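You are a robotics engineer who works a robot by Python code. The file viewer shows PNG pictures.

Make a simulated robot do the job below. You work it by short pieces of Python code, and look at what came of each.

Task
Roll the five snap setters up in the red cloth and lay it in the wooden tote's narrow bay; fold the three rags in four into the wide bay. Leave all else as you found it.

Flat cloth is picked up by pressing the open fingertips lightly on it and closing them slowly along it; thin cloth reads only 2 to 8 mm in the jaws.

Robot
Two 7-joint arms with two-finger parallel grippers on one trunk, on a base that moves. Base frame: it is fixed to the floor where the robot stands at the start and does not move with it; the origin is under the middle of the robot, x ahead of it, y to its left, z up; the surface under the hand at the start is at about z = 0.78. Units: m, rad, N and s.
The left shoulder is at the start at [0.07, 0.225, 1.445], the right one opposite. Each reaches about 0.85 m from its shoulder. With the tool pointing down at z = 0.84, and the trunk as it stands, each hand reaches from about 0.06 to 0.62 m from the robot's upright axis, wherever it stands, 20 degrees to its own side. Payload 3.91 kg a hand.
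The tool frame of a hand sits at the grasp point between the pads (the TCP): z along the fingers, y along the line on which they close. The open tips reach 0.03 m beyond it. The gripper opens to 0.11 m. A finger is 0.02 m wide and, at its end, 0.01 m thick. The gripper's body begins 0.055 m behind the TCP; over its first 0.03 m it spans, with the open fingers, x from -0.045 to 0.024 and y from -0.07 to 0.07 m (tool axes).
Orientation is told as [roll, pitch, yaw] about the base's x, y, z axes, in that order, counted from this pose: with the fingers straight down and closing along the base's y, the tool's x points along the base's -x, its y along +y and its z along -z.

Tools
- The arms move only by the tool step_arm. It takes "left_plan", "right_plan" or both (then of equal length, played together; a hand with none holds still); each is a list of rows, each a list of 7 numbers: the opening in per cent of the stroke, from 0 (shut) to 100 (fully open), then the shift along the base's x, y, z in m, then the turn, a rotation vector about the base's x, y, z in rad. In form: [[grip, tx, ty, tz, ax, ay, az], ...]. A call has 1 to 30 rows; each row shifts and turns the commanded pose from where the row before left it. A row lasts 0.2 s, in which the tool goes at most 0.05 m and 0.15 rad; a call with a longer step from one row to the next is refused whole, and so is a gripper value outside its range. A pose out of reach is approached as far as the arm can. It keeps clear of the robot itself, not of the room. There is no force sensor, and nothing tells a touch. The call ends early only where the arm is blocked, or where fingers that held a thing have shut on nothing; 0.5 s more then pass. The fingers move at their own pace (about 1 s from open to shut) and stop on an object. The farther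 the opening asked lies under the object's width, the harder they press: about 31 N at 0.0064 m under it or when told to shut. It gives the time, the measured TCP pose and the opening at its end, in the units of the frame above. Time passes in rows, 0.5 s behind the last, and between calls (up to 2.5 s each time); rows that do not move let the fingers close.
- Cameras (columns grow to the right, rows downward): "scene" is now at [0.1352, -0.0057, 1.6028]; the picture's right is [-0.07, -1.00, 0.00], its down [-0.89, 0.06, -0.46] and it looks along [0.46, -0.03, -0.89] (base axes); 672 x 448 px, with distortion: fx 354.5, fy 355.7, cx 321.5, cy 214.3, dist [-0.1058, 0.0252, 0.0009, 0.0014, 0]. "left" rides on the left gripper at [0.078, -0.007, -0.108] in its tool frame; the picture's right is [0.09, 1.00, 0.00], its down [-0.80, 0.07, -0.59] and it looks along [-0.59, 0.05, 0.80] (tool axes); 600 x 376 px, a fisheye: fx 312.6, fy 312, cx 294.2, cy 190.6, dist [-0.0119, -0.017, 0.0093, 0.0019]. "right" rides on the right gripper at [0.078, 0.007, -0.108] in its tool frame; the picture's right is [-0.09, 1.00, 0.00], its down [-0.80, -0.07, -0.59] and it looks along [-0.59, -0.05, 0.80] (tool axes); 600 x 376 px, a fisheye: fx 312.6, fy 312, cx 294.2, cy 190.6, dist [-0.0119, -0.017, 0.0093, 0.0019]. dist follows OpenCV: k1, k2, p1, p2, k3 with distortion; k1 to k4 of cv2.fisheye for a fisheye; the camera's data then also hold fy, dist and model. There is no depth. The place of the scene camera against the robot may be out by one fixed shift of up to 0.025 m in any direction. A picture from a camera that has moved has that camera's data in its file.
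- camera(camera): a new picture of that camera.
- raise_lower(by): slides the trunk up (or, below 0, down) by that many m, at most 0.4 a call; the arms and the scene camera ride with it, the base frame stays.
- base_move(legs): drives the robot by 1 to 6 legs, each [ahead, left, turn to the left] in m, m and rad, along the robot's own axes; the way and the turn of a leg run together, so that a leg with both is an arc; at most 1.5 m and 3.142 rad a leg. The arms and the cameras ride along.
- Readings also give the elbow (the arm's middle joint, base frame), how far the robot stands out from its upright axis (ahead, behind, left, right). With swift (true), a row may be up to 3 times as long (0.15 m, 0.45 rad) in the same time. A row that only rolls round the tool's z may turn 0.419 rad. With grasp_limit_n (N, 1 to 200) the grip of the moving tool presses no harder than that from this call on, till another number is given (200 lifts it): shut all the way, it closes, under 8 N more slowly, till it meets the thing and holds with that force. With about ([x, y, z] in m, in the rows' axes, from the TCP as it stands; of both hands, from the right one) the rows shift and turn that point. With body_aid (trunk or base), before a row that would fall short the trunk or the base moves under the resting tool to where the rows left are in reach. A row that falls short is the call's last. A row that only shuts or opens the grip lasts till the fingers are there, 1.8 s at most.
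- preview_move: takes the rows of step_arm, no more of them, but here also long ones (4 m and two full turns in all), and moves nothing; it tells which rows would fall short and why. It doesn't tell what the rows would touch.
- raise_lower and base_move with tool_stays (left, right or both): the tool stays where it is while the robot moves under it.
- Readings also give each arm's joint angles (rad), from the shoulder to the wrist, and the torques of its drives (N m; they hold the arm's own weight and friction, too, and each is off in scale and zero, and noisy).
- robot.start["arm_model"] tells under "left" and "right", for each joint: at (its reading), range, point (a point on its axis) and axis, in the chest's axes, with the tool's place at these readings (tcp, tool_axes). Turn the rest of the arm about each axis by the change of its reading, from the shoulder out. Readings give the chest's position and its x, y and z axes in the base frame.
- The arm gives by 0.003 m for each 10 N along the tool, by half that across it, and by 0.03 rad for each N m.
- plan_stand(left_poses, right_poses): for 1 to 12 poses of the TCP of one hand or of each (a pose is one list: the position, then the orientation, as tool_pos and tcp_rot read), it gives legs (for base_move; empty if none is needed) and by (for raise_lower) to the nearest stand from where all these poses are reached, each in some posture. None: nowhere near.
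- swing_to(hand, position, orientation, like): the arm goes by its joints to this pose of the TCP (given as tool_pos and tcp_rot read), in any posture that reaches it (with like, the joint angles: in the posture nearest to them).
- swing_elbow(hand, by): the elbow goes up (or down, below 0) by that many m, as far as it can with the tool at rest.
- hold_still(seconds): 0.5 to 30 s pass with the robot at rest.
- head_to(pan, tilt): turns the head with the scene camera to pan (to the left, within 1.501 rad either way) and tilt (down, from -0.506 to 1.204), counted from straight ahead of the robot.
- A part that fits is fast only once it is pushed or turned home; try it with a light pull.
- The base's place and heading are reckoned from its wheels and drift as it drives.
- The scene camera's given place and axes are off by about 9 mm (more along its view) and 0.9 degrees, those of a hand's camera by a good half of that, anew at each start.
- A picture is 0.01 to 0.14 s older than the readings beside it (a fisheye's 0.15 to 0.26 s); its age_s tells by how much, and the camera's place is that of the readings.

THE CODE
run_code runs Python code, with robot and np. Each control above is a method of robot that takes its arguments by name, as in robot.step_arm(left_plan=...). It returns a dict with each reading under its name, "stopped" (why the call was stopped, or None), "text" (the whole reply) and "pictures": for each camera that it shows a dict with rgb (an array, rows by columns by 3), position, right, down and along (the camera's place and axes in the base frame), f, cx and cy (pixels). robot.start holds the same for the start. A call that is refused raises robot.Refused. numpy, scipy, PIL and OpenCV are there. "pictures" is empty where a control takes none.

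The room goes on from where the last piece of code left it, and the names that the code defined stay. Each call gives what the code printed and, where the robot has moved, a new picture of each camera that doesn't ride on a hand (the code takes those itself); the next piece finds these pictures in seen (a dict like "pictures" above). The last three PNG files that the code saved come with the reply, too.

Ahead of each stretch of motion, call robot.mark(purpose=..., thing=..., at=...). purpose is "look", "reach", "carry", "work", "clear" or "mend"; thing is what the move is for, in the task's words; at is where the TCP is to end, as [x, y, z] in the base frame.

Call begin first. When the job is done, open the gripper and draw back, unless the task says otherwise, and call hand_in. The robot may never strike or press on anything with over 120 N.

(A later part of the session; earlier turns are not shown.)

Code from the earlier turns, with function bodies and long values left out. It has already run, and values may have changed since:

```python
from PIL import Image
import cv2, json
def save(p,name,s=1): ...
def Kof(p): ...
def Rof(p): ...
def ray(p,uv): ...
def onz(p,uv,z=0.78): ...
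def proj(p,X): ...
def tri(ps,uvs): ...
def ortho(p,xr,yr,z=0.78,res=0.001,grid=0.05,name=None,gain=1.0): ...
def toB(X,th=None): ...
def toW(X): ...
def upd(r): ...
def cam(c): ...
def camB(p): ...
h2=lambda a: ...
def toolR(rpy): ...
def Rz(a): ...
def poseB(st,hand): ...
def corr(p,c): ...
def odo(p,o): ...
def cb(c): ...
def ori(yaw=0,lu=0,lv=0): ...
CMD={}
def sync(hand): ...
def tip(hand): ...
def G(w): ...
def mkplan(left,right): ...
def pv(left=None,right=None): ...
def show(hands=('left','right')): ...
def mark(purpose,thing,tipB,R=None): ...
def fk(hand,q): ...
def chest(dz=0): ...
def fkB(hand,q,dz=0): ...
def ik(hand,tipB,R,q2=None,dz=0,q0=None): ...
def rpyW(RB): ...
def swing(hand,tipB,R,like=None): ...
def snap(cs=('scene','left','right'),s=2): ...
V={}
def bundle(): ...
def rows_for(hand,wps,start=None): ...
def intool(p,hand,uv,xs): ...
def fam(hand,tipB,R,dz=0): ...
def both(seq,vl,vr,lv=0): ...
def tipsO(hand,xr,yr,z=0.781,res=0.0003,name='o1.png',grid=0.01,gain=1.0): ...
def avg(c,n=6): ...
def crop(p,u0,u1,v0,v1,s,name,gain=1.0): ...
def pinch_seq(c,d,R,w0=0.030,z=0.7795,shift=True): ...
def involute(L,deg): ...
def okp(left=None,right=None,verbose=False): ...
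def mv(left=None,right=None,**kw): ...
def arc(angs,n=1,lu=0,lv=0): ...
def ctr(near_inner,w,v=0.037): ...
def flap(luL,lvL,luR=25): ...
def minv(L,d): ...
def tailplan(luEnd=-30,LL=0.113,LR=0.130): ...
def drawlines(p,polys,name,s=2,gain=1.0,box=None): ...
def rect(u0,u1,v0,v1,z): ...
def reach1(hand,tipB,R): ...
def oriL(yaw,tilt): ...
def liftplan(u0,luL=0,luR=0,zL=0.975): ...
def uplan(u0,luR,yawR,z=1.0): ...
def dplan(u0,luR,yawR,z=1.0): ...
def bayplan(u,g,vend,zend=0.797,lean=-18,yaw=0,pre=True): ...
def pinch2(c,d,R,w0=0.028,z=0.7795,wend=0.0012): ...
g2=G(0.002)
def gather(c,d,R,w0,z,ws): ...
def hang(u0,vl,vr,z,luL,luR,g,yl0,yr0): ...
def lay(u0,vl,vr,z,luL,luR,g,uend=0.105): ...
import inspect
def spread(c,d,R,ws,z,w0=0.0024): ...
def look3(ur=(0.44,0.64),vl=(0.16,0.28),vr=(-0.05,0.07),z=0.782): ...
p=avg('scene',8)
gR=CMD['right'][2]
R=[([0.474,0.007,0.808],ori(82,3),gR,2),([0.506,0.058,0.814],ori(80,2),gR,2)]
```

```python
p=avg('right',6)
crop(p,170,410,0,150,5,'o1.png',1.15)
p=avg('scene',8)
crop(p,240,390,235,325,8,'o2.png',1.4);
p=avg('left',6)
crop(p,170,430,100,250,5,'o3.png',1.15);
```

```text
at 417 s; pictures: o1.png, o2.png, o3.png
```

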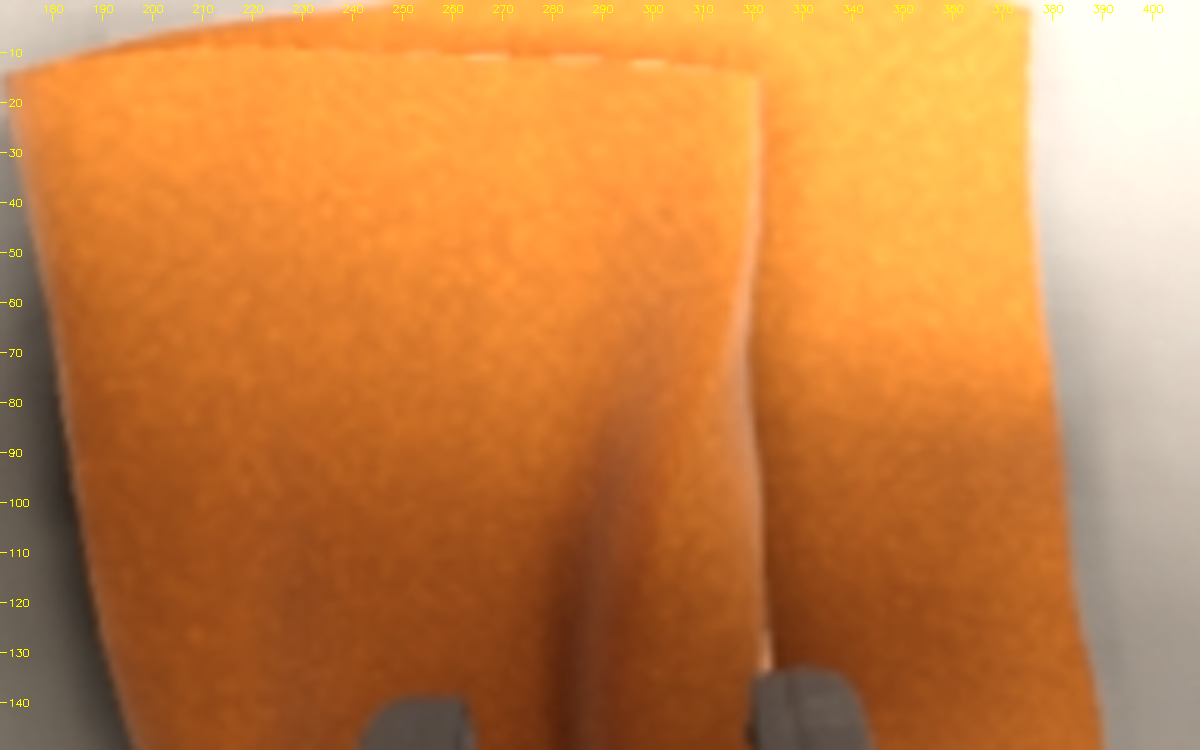

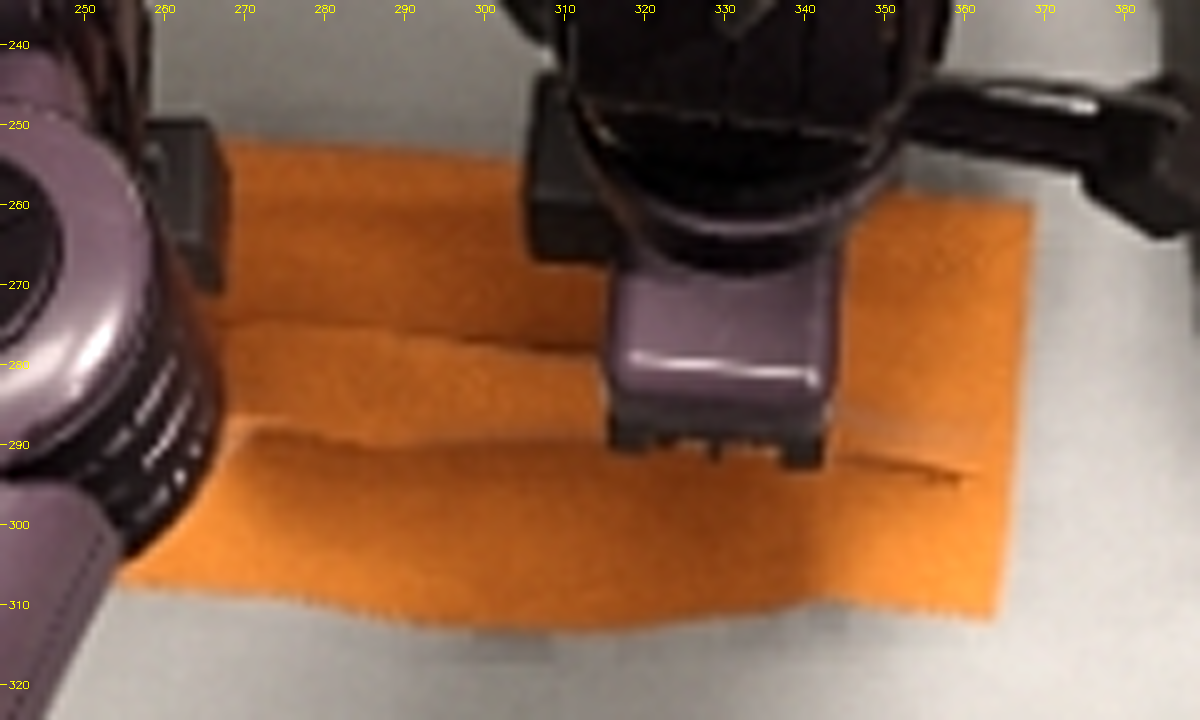

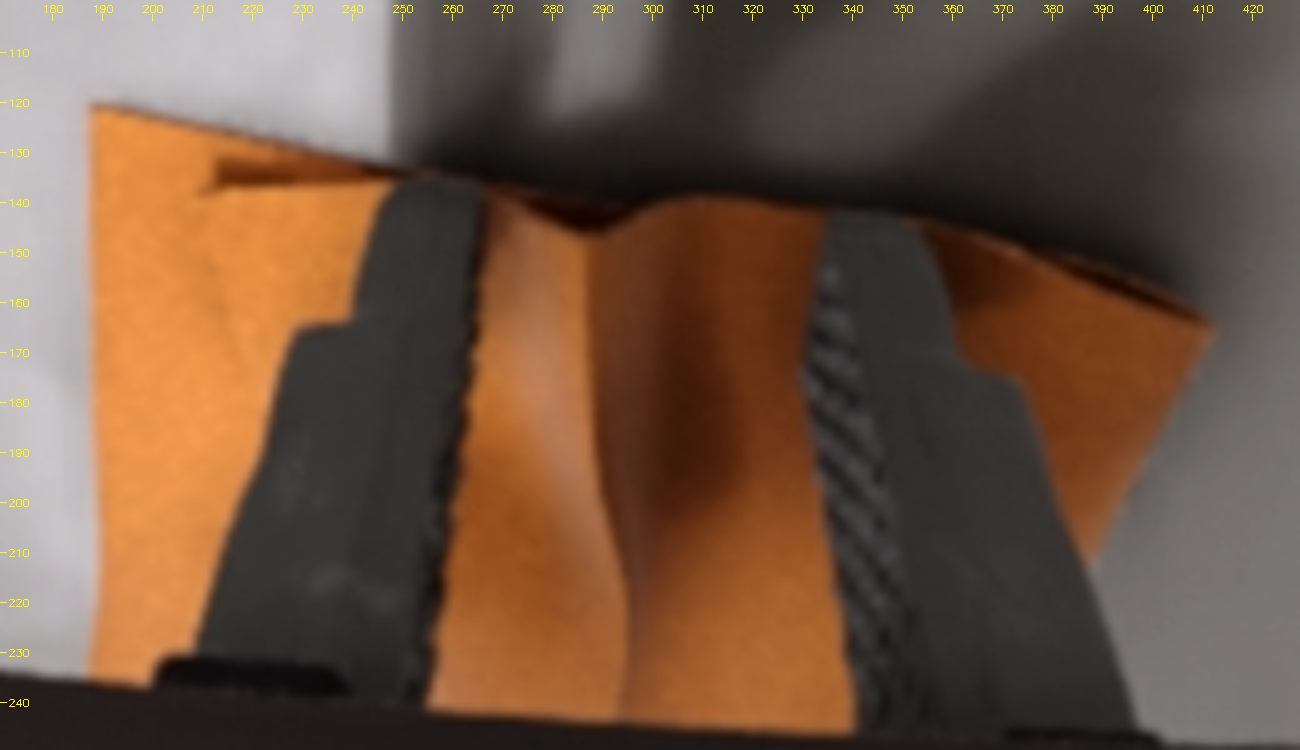

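```python
p=avg('scene',10)
ortho(p,(0.56,0.84),(0.31,0.59),z=0.785,res=0.0003,grid=0.02,name='o1.png',gain=1.5)
crop(p,100,210,165,265,9,'o2.png',1.5);
show(('left','right'))
```

```text
left tip [0.5292 0.2169 0.7844] err [-0.0003  0.0013  0.0006] rerr 0.011 w 0.0335 q [-0.15 -0.01 -0.36  1.65  0.67 -1.48 -1.93] elb [0.188 0.296 1.049]
right tip [0.5073 0.0575 0.8152] err [ 0.0015 -0.0005  0.0012] rerr 0.006 w 0.0264 q [ 1.29  0.21 -2.06  1.56 -1.03 -0.23  1.52] elb [ 0.498 -0.188  1.258]
at 417 s; pictures: o1.png, o2.png
```

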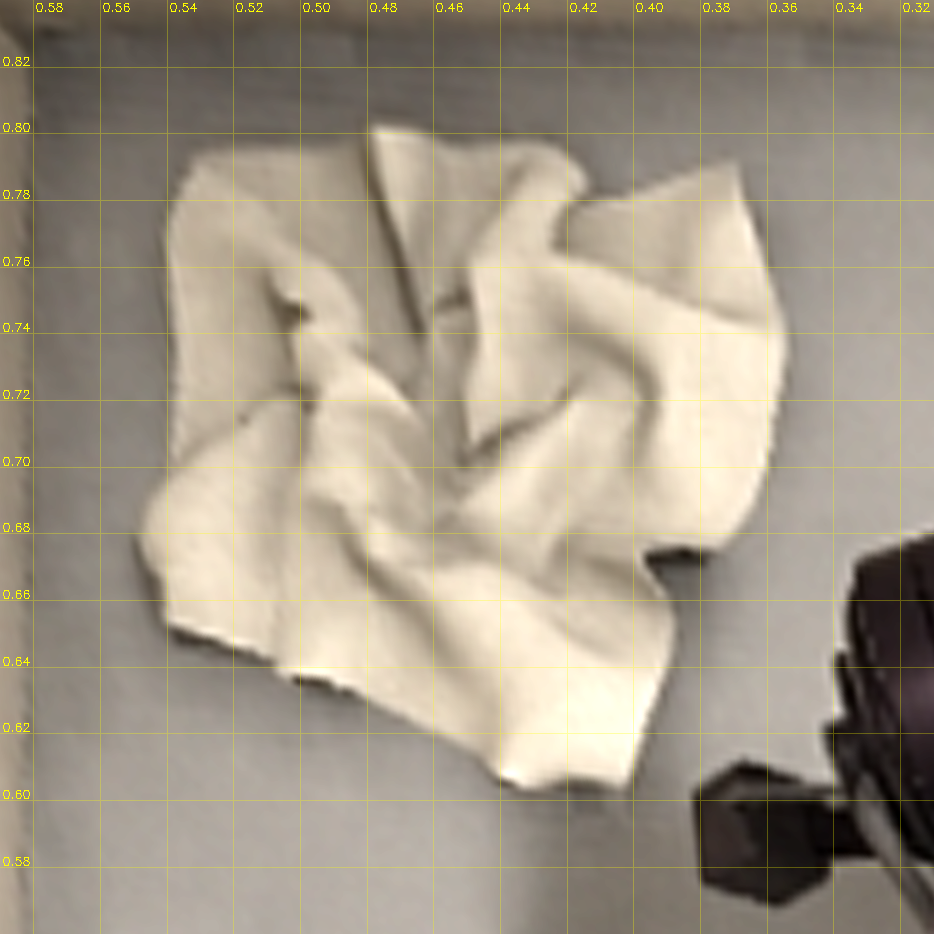

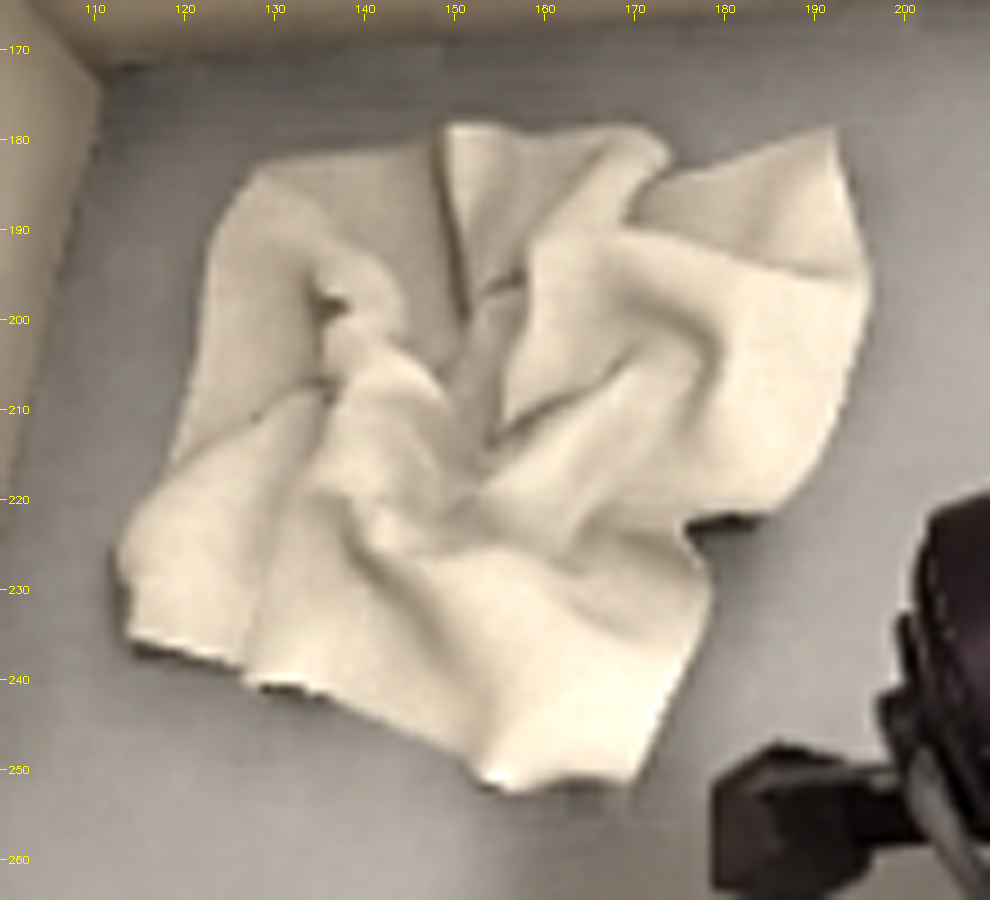

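```python
Rf=ori(-10,-15.8,2.8)
mark('reach','orange rag',[0.484,0.111,0.80],Rf)
gL=CMD['left'][2]
L=[([0.529,0.217,0.812],ori(-93),gL,1),([0.56,0.27,0.85],ori(-92),G(0.04),2),([0.665,0.385,0.865],ori(-90,-5),G(0.04),5)]
R=[([0.505,0.062,0.822],ori(65,0),G(0.035),2),([0.492,0.095,0.826],ori(20,-8,1),G(0.055),6),([0.482,0.111,0.803],Rf,G(0.064),5)]
mv(left=L,right=R)
for c in('scene','left','right'): V[c]=avg(c,3)
tipsO('right',(0.42,0.62),(-0.04,0.26),z=0.782,res=0.0004,name='o1.png')
ortho(V['scene'],(0.40,0.64),(-0.08,0.30),z=0.781,res=0.0005,grid=0.02,name='o2.png');
save(V['left'],'o3.png',2)
```

```text
left tip [0.6646 0.3869 0.8651] err [-0.0006  0.0021  0.0001] rerr 0.010 w 0.0406 q [ 0.21  0.02  0.1   1.49  0.48 -1.61 -2.16] elb [0.295 0.315 1.06 ]
right tip [0.4836 0.1105 0.8038] err [ 0.0017 -0.0004  0.0009] rerr 0.006 w 0.0624 q [ 0.82  0.15 -1.67  1.53 -1.25 -1.    3.02] elb [ 0.432 -0.17   1.144]
at 420 s; pictures: scene, o1.png, o2.png, o3.png
```

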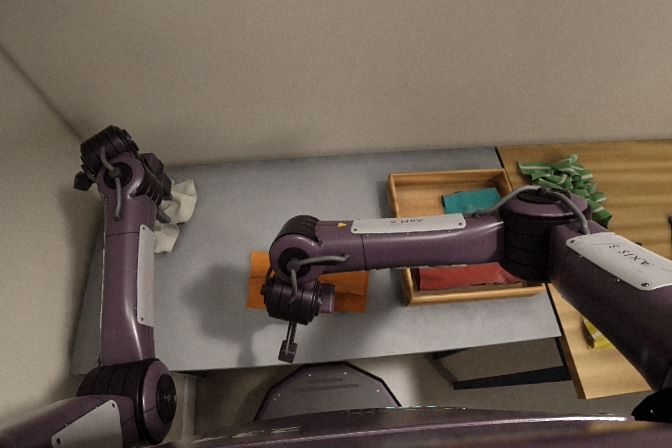

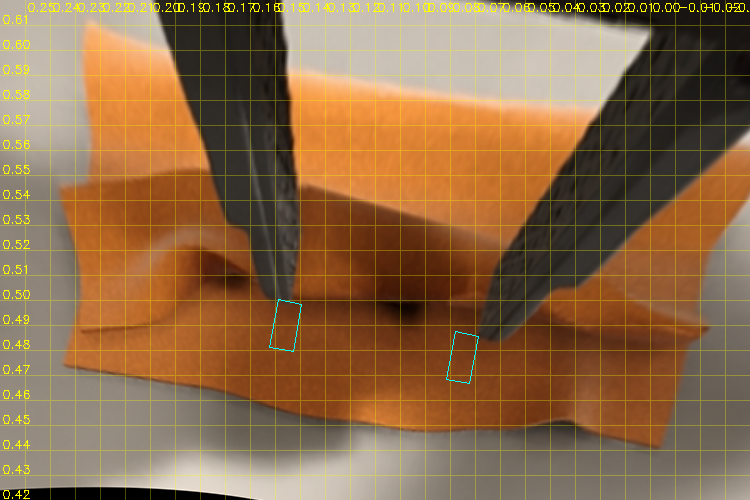

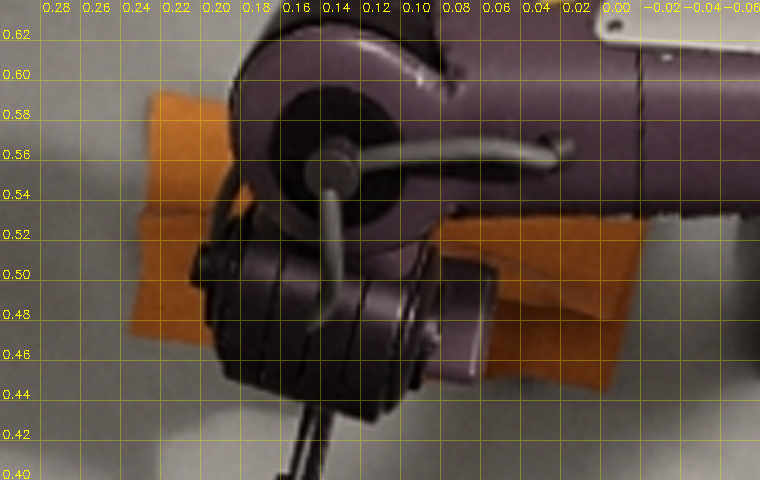

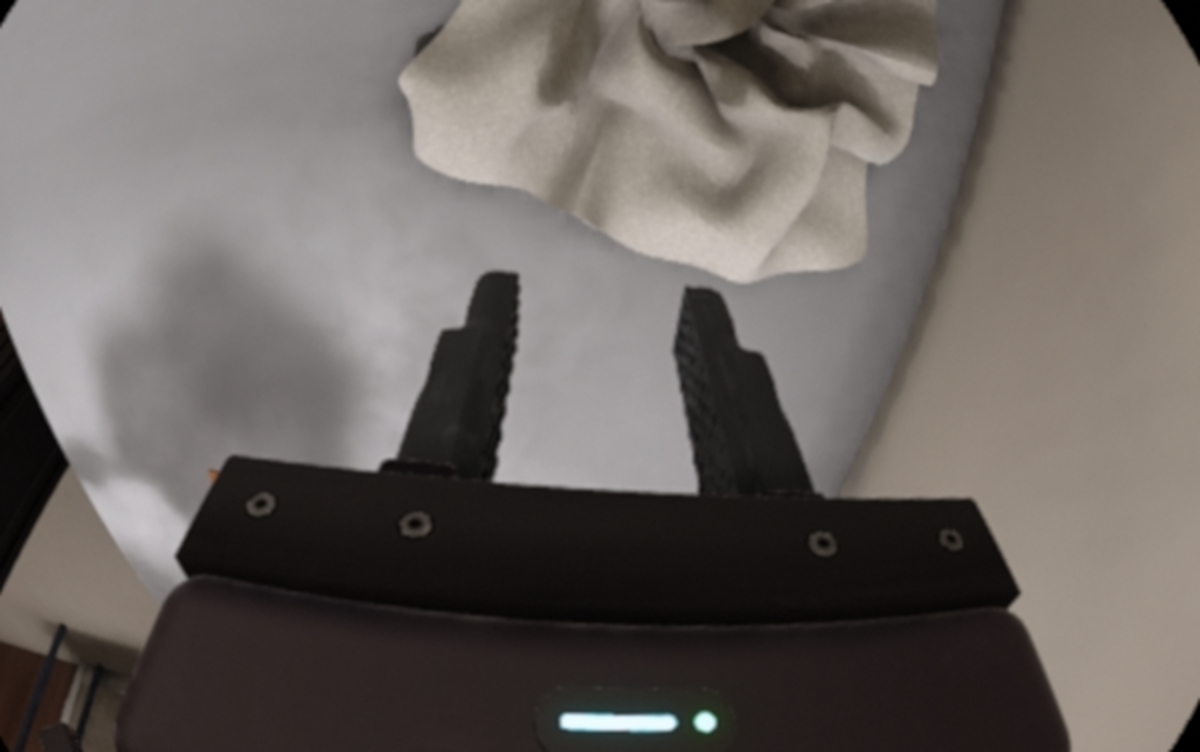

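```python
p=avg('right',5)
im=np.ascontiguousarray(np.rot90(p['rgb'],2))
im=cv2.resize(np.clip(im[120:376,20:600]*1.35,0,255).astype(np.uint8),None,fx=2.6,fy=2.6,interpolation=cv2.INTER_CUBIC);Image.fromarray(im).save('o1.png')
```

```text
at 420 s; pictures: o1.png
```

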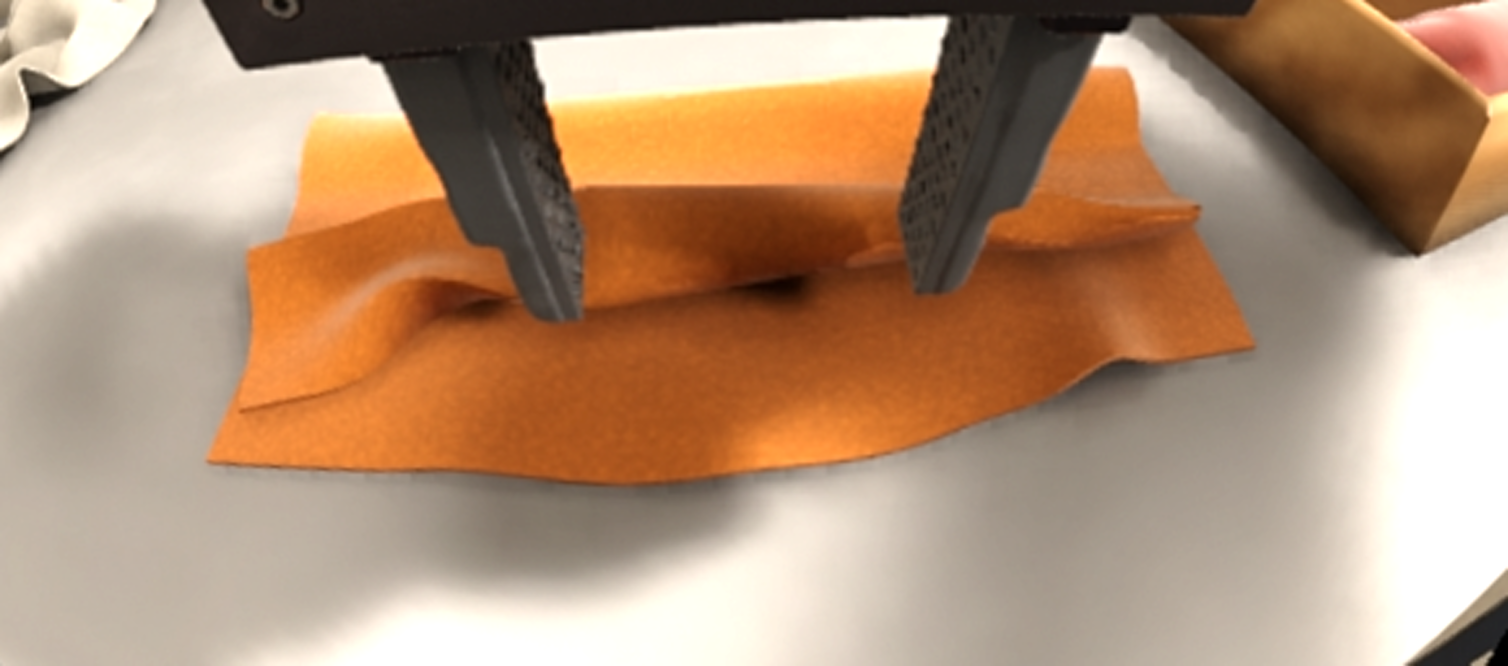

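```python
mark('work','orange rag',[0.486,0.112,0.7812],Rf)
c=[0.4855,0.112,0.7812]
R=[(c,Rf,G(0.064),3)]+[(c,Rf,G(w),1) for w in(0.058,0.052,0.046,0.040,0.034,0.028,0.022,0.016,0.016)]
mv(right=R)
def rview(name='o1.png',gain=1.3,h='right'):
    p=avg(h,3);V[h]=p
    im=np.ascontiguousarray(np.rot90(p['rgb'],2))
    im=cv2.resize(np.clip(im[100:376,20:600]*gain,0,255).astype(np.uint8),None,fx=2.4,fy=2.4,interpolation=cv2.INTER_CUBIC);Image.fromarray(im).save(name)
rview()
V['scene']=avg('scene',3);ortho(V['scene'],(0.40,0.64),(-0.08,0.30),z=0.781,res=0.0005,grid=0.02,name='o2.png');
```

```text
right tip [0.4879 0.1126 0.7841] err [0.0024 0.0006 0.0029] rerr 0.006 w 0.014 q [ 0.75  0.17 -1.63  1.48 -1.13 -1.05  2.85] elb [ 0.419 -0.174  1.129]
at 425 s; pictures: scene, o1.png, o2.png
```

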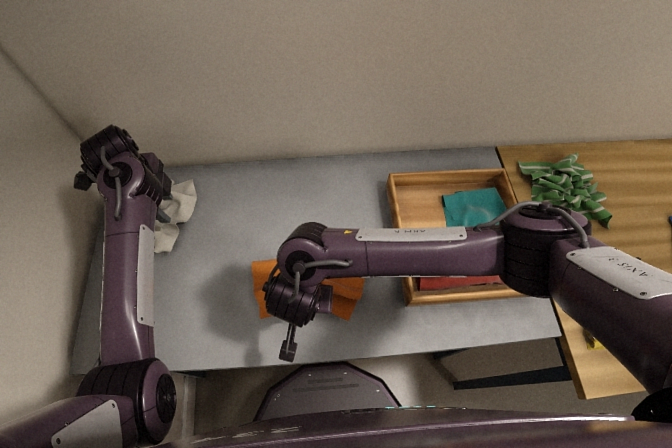

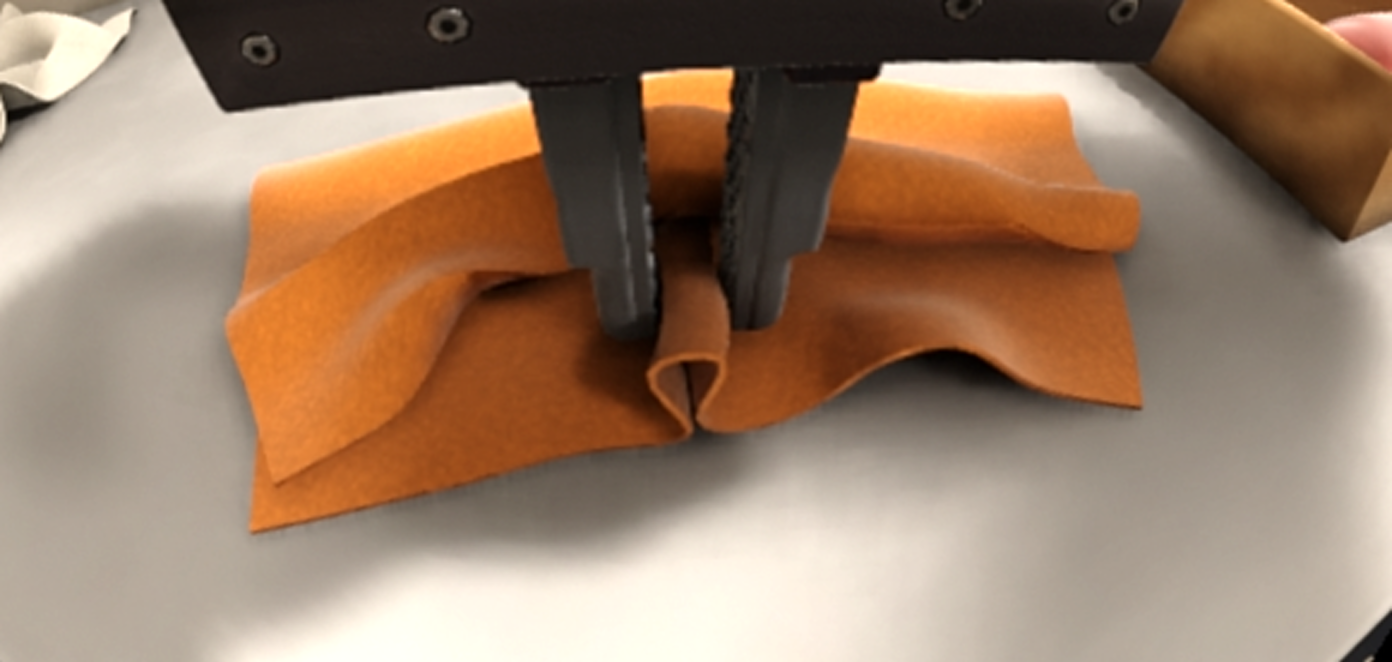

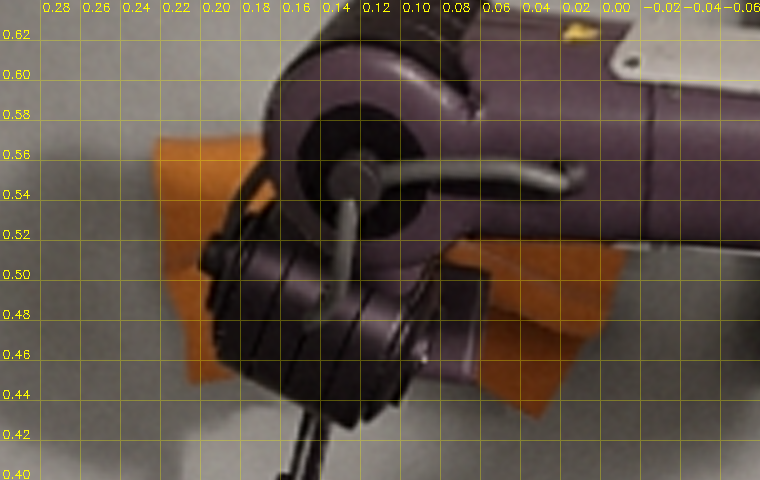

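```python
mark('reach','orange rag',[0.520,0.106,0.7812],ori(-10,-4))
R=[([0.485,0.112,0.800],ori(-10,-13,2.3),G(0.016),1),([0.490,0.111,0.824],ori(-10,-9,1.6),G(0.024),1),([0.518,0.106,0.822],ori(-10,-4,0.7),G(0.034),2)]
mv(right=R)
rview()
tipsO('right',(0.42,0.62),(-0.02,0.24),z=0.795,res=0.0003,name='o2.png');
```

```text
right tip [0.5196 0.1056 0.8228] err [ 0.0016 -0.0006  0.0008] rerr 0.007 w 0.0341 q [ 0.72  0.17 -1.3   1.4  -1.42 -0.9   2.78] elb [ 0.417 -0.176  1.128]
at 427 s; pictures: scene, o1.png, o2.png
```

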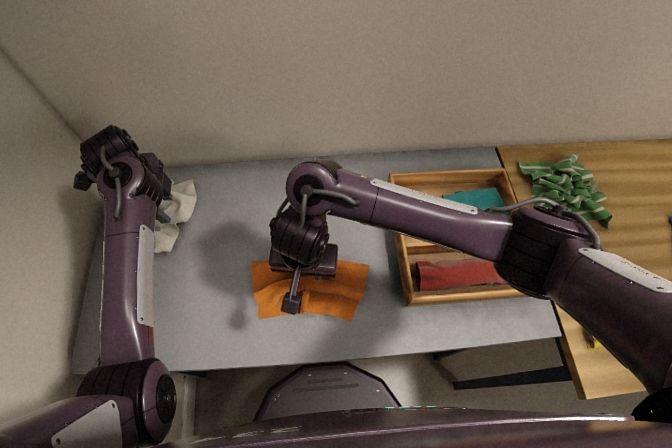

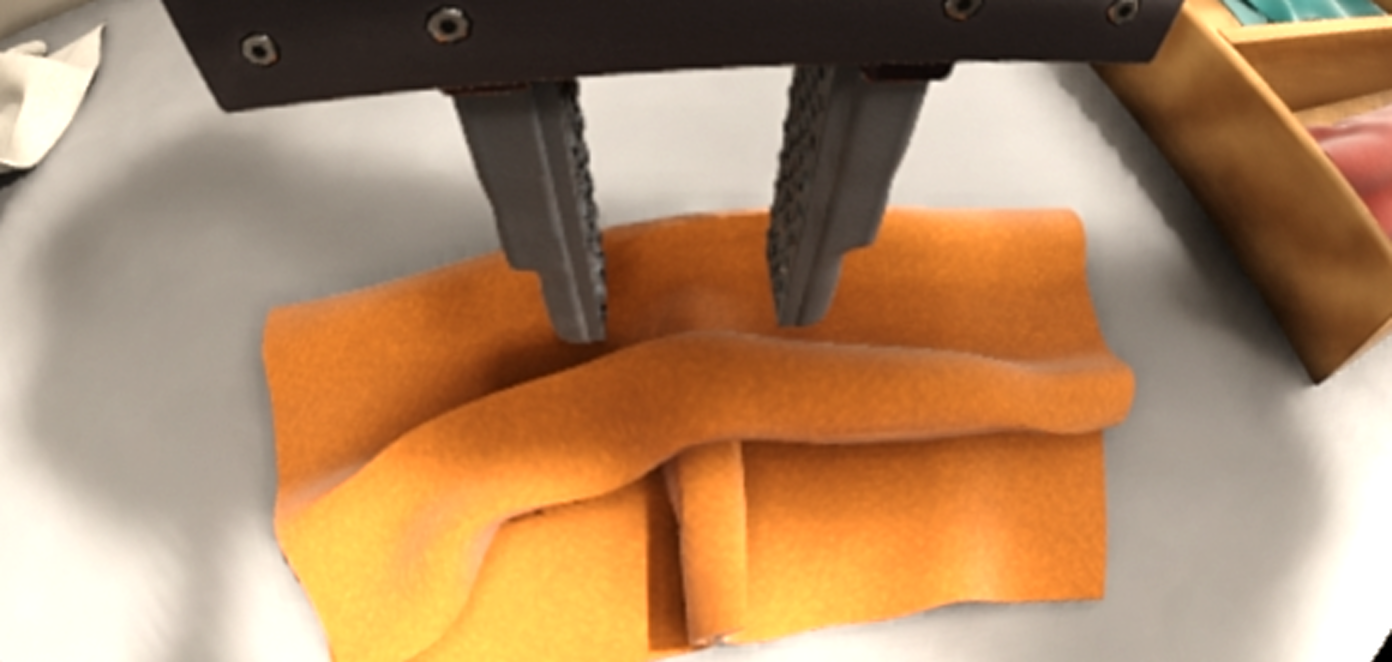

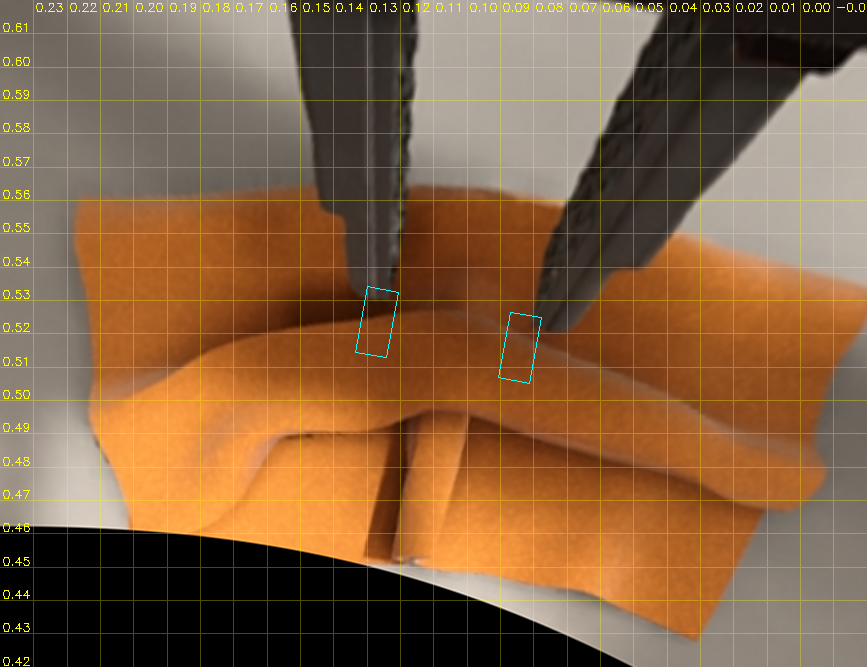

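```python
Rg=ori(-10,-3,0.5)
c=np.array([0.512,0.1055,0.7828])
R=[(c+[0,0,0.016],Rg,G(0.034),2),(c,Rg,G(0.034),2)]+[(c,Rg,G(w),1) for w in(0.028,0.022,0.016,0.010)]+[(c,Rg,g2,3)]
mv(right=R)
rview()
```

```text
right tip [0.5133 0.1045 0.7833] err [ 0.0013 -0.0009  0.0005] rerr 0.003 w 0.0064 q [ 0.69  0.17 -1.34  1.31 -1.26 -0.89  2.64] elb [ 0.408 -0.174  1.12 ]
at 430 s; pictures: scene, o1.png
```

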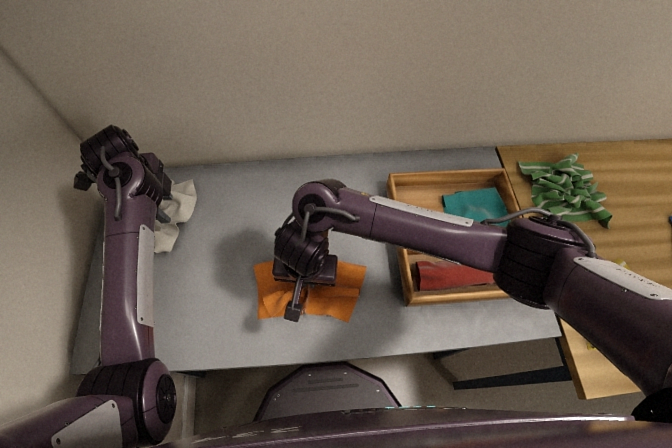

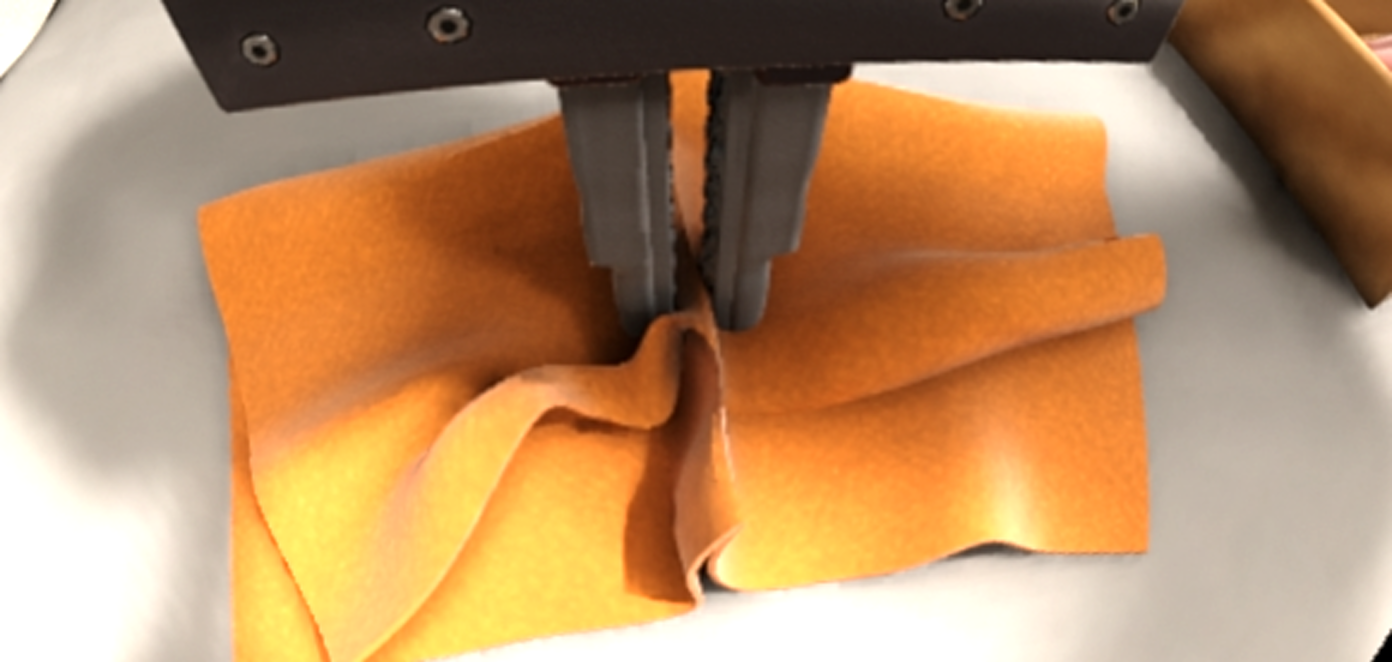

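```python
mark('carry','orange rag',[0.625,-0.01,0.928],ori(0,2))
R=[([0.516,0.104,0.83],ori(-9,-1),g2,2),([0.535,0.095,0.895],ori(-6,2),g2,3),([0.58,0.05,0.925],ori(-2,3),g2,3),([0.625,-0.005,0.928],ori(0,2),g2,3)]
mv(right=R)
rview()
V['scene']=avg('scene',3);crop(V['scene'],280,480,140,320,5,'o2.png',1.3);
```

```text
right tip [ 0.626  -0.0056  0.9285] err [ 0.001  -0.0006  0.0005] rerr 0.004 w 0.0062 q [ 1.44  0.41 -1.79  1.48 -1.3  -0.07  2.65] elb [ 0.495 -0.244  1.306]
at 434 s; pictures: scene, o1.png, o2.png
```

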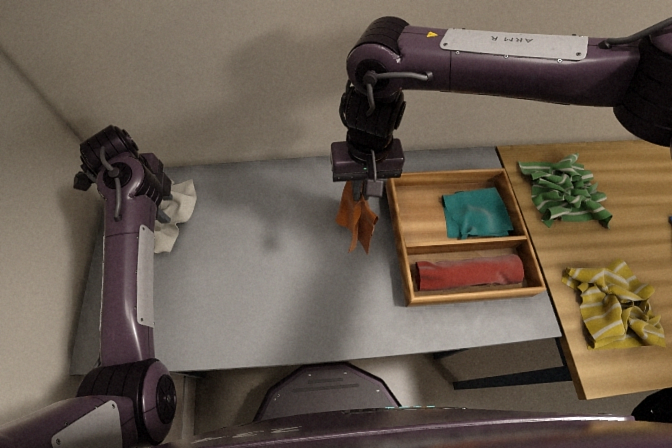

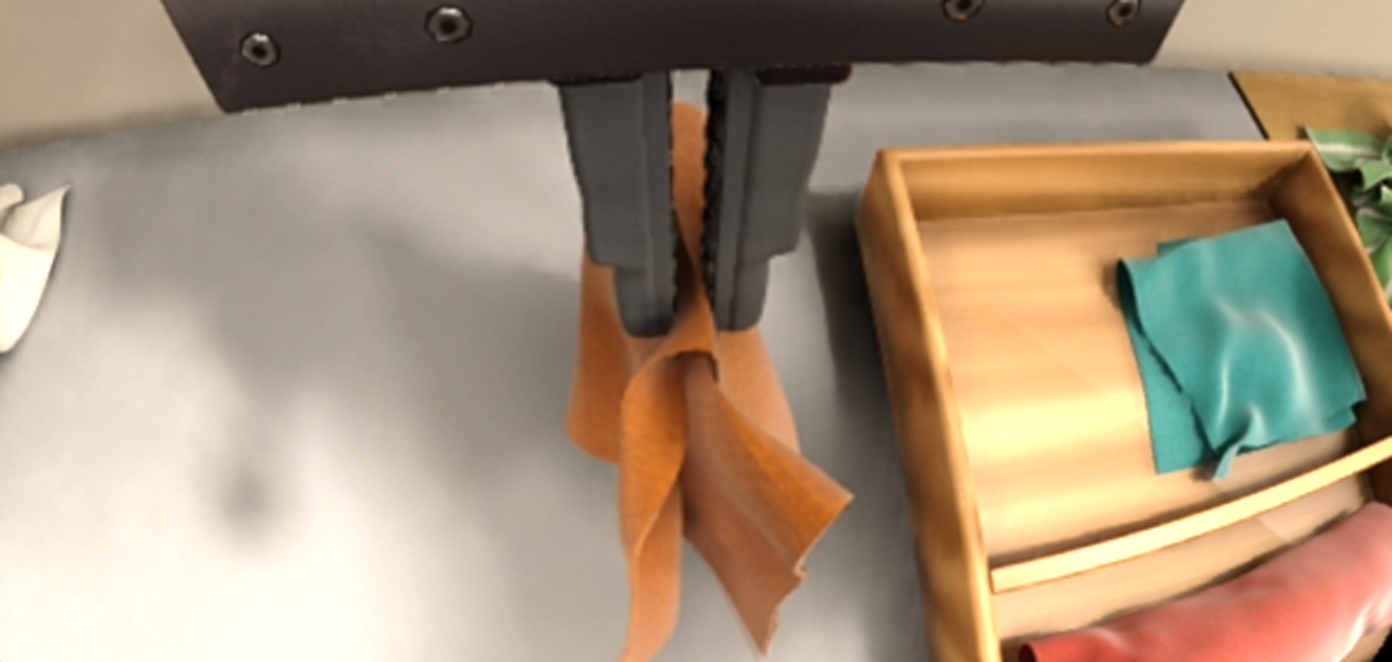

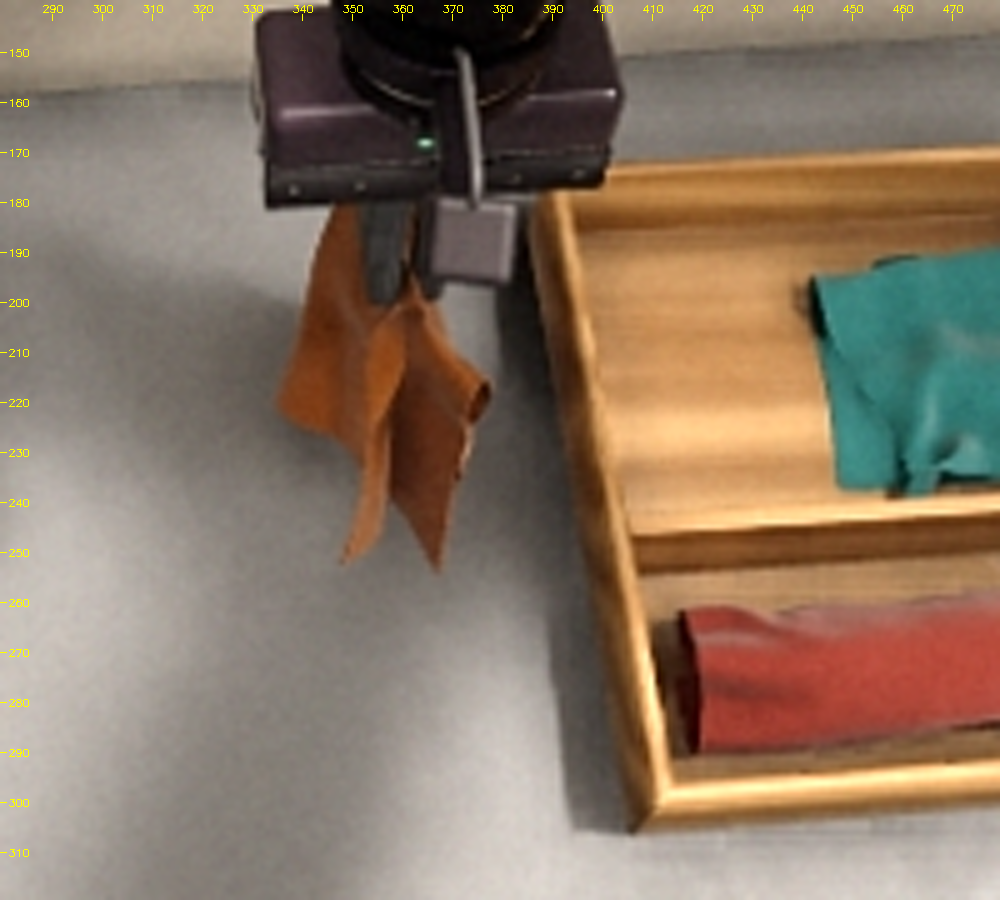

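```python
p=V['scene'];q=V['right']
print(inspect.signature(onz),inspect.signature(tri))
def unrot(x,y): return (599-(x/2.4+20),375-(y/2.4+100))
for nm,s,r in(('Lnear',(349,252),(625,660)),('Rnear',(367,254),(765,652)),('Lfar',(335,221),(568,432)),('Rtopnear',(377,218),(850,497))):
    try: print(nm,tri(p,s,q,unrot(*r)))
    except Exception as e: print(nm,e,onz(p,s,0.825))
```

```text
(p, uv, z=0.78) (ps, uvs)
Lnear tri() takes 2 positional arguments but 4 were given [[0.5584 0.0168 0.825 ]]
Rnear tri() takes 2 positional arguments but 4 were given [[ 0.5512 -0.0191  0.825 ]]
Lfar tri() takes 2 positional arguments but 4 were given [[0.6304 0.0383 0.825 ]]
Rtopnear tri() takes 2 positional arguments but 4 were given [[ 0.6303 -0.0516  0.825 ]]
at 434 s; pictures: none, as the robot has not moved
```

```python
for nm,s,r in(('Lnear',(349,252),(625,660)),('Rnear',(367,254),(765,652)),('Lfar',(335,221),(568,432)),('Rtopnear',(377,218),(850,497))):
    print(nm,tri([p,q],[s,unrot(*r)]))
```

```text
Lnear (array([0.5508, 0.0181, 0.8436]), [0.0009, 0.0009])
Rnear (array([ 0.5496, -0.0215,  0.8283]), [0.003, 0.003])
Lfar (array([0.634 , 0.0361, 0.8141]), [0.0021, 0.0021])
Rtopnear (array([ 0.5787, -0.0309,  0.9304]), [0.0022, 0.0022])
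at 434 s; pictures: none, as the robot has not moved
```

```python
u=0.652
R=[([0.645,-0.06,0.917],ori(-4,-3,-1),g2,2),([u,-0.115,0.908],ori(-7,-6,-4),g2,3),([u,-0.16,0.872],ori(-8,-5,-9),g2,2),([u,-0.19,0.835],ori(-8,-3,-14),g2,2),([u,-0.222,0.806],ori(-8,-1,-19),g2,2)]
mark('carry','orange rag',R[-1][0],R[-1][1])
mv(right=R)
rview()
V['scene']=avg('scene',3);crop(V['scene'],360,560,140,320,5,'o2.png',1.3);
```

```text
right tip [ 0.6533 -0.2223  0.8064] err [ 0.0011 -0.0003  0.0003] rerr 0.005 w 0.0061 q [ 1.18  0.84 -1.87  1.13 -0.79  0.3   2.07] elb [ 0.412 -0.353  1.261]
at 437 s; pictures: scene, o1.png, o2.png
```

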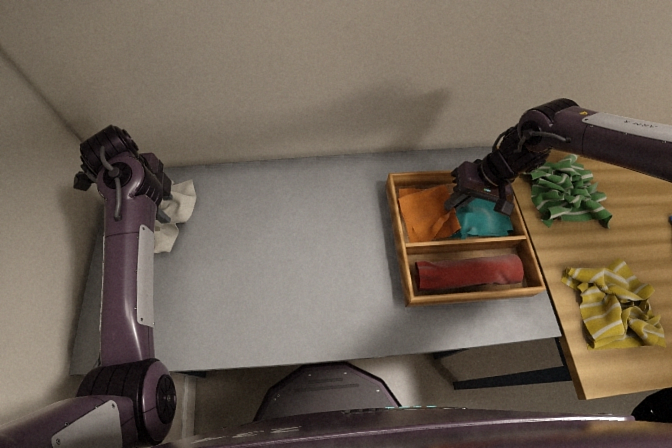

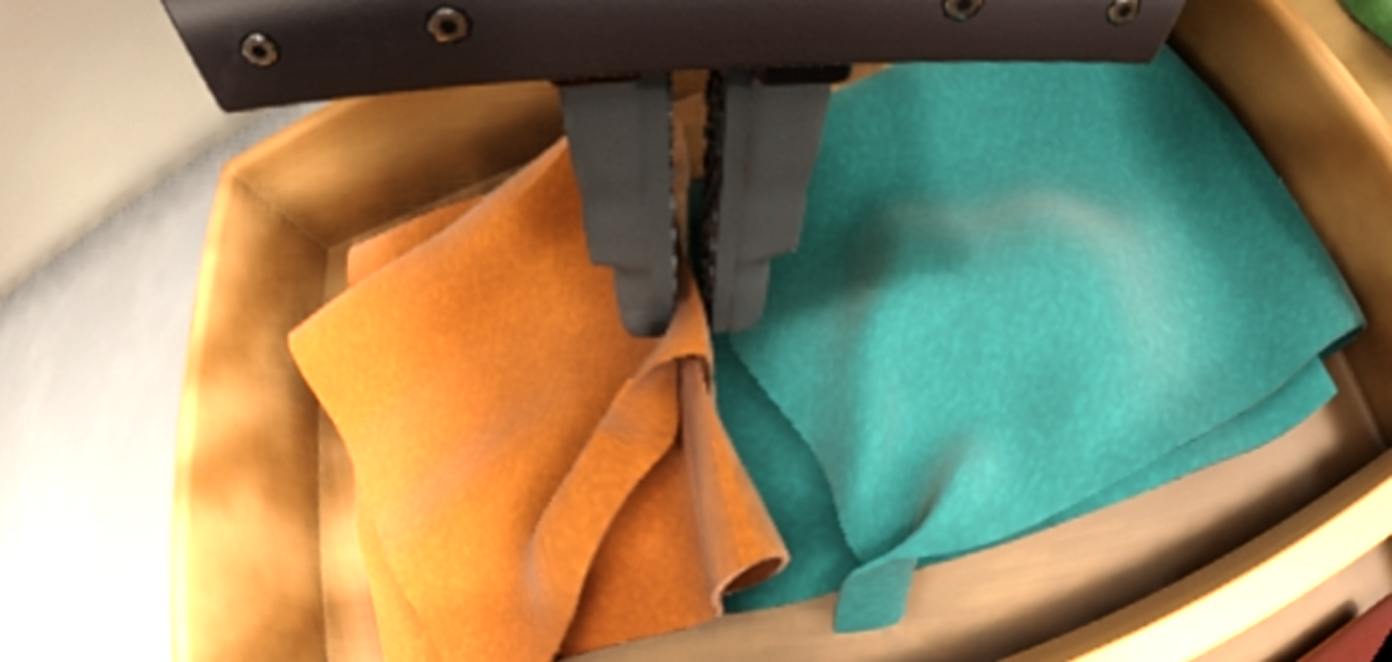

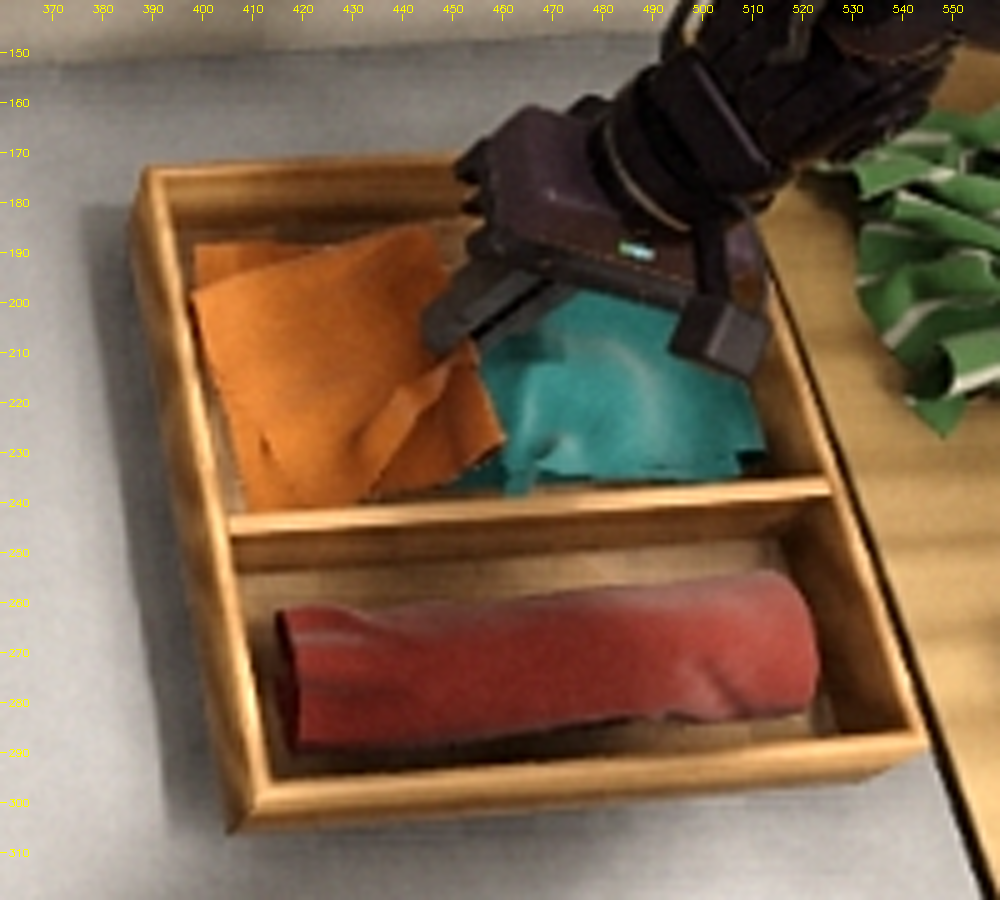

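```python
Rl=ori(-8,0,-26)
mark('clear','orange rag',[0.60,-0.12,0.90],ori(20,0,0))
R=[([u+0.002,-0.225,0.801],Rl,g2,2),([u+0.002,-0.222,0.803],Rl,G(0.014),2),([u+0.002,-0.232,0.804],Rl,G(0.016),1),([u-0.001,-0.258,0.806],Rl,G(0.016),2),([u-0.004,-0.272,0.845],ori(-4,0,-19),G(0.02),2),([0.635,-0.24,0.885],ori(5,0,-8),G(0.03),2)]
mv(right=R)
rview()
V['scene']=avg('scene',3);crop(V['scene'],360,560,140,320,5,'o2.png',1.3);
```

```text
right tip [ 0.6361 -0.2403  0.8862] err [ 0.001  -0.0004  0.0012] rerr 0.006 w 0.0301 q [ 1.44  0.96 -1.95  1.45 -1.    0.1   1.98] elb [ 0.398 -0.379  1.317]
at 440 s; pictures: scene, o1.png, o2.png
```

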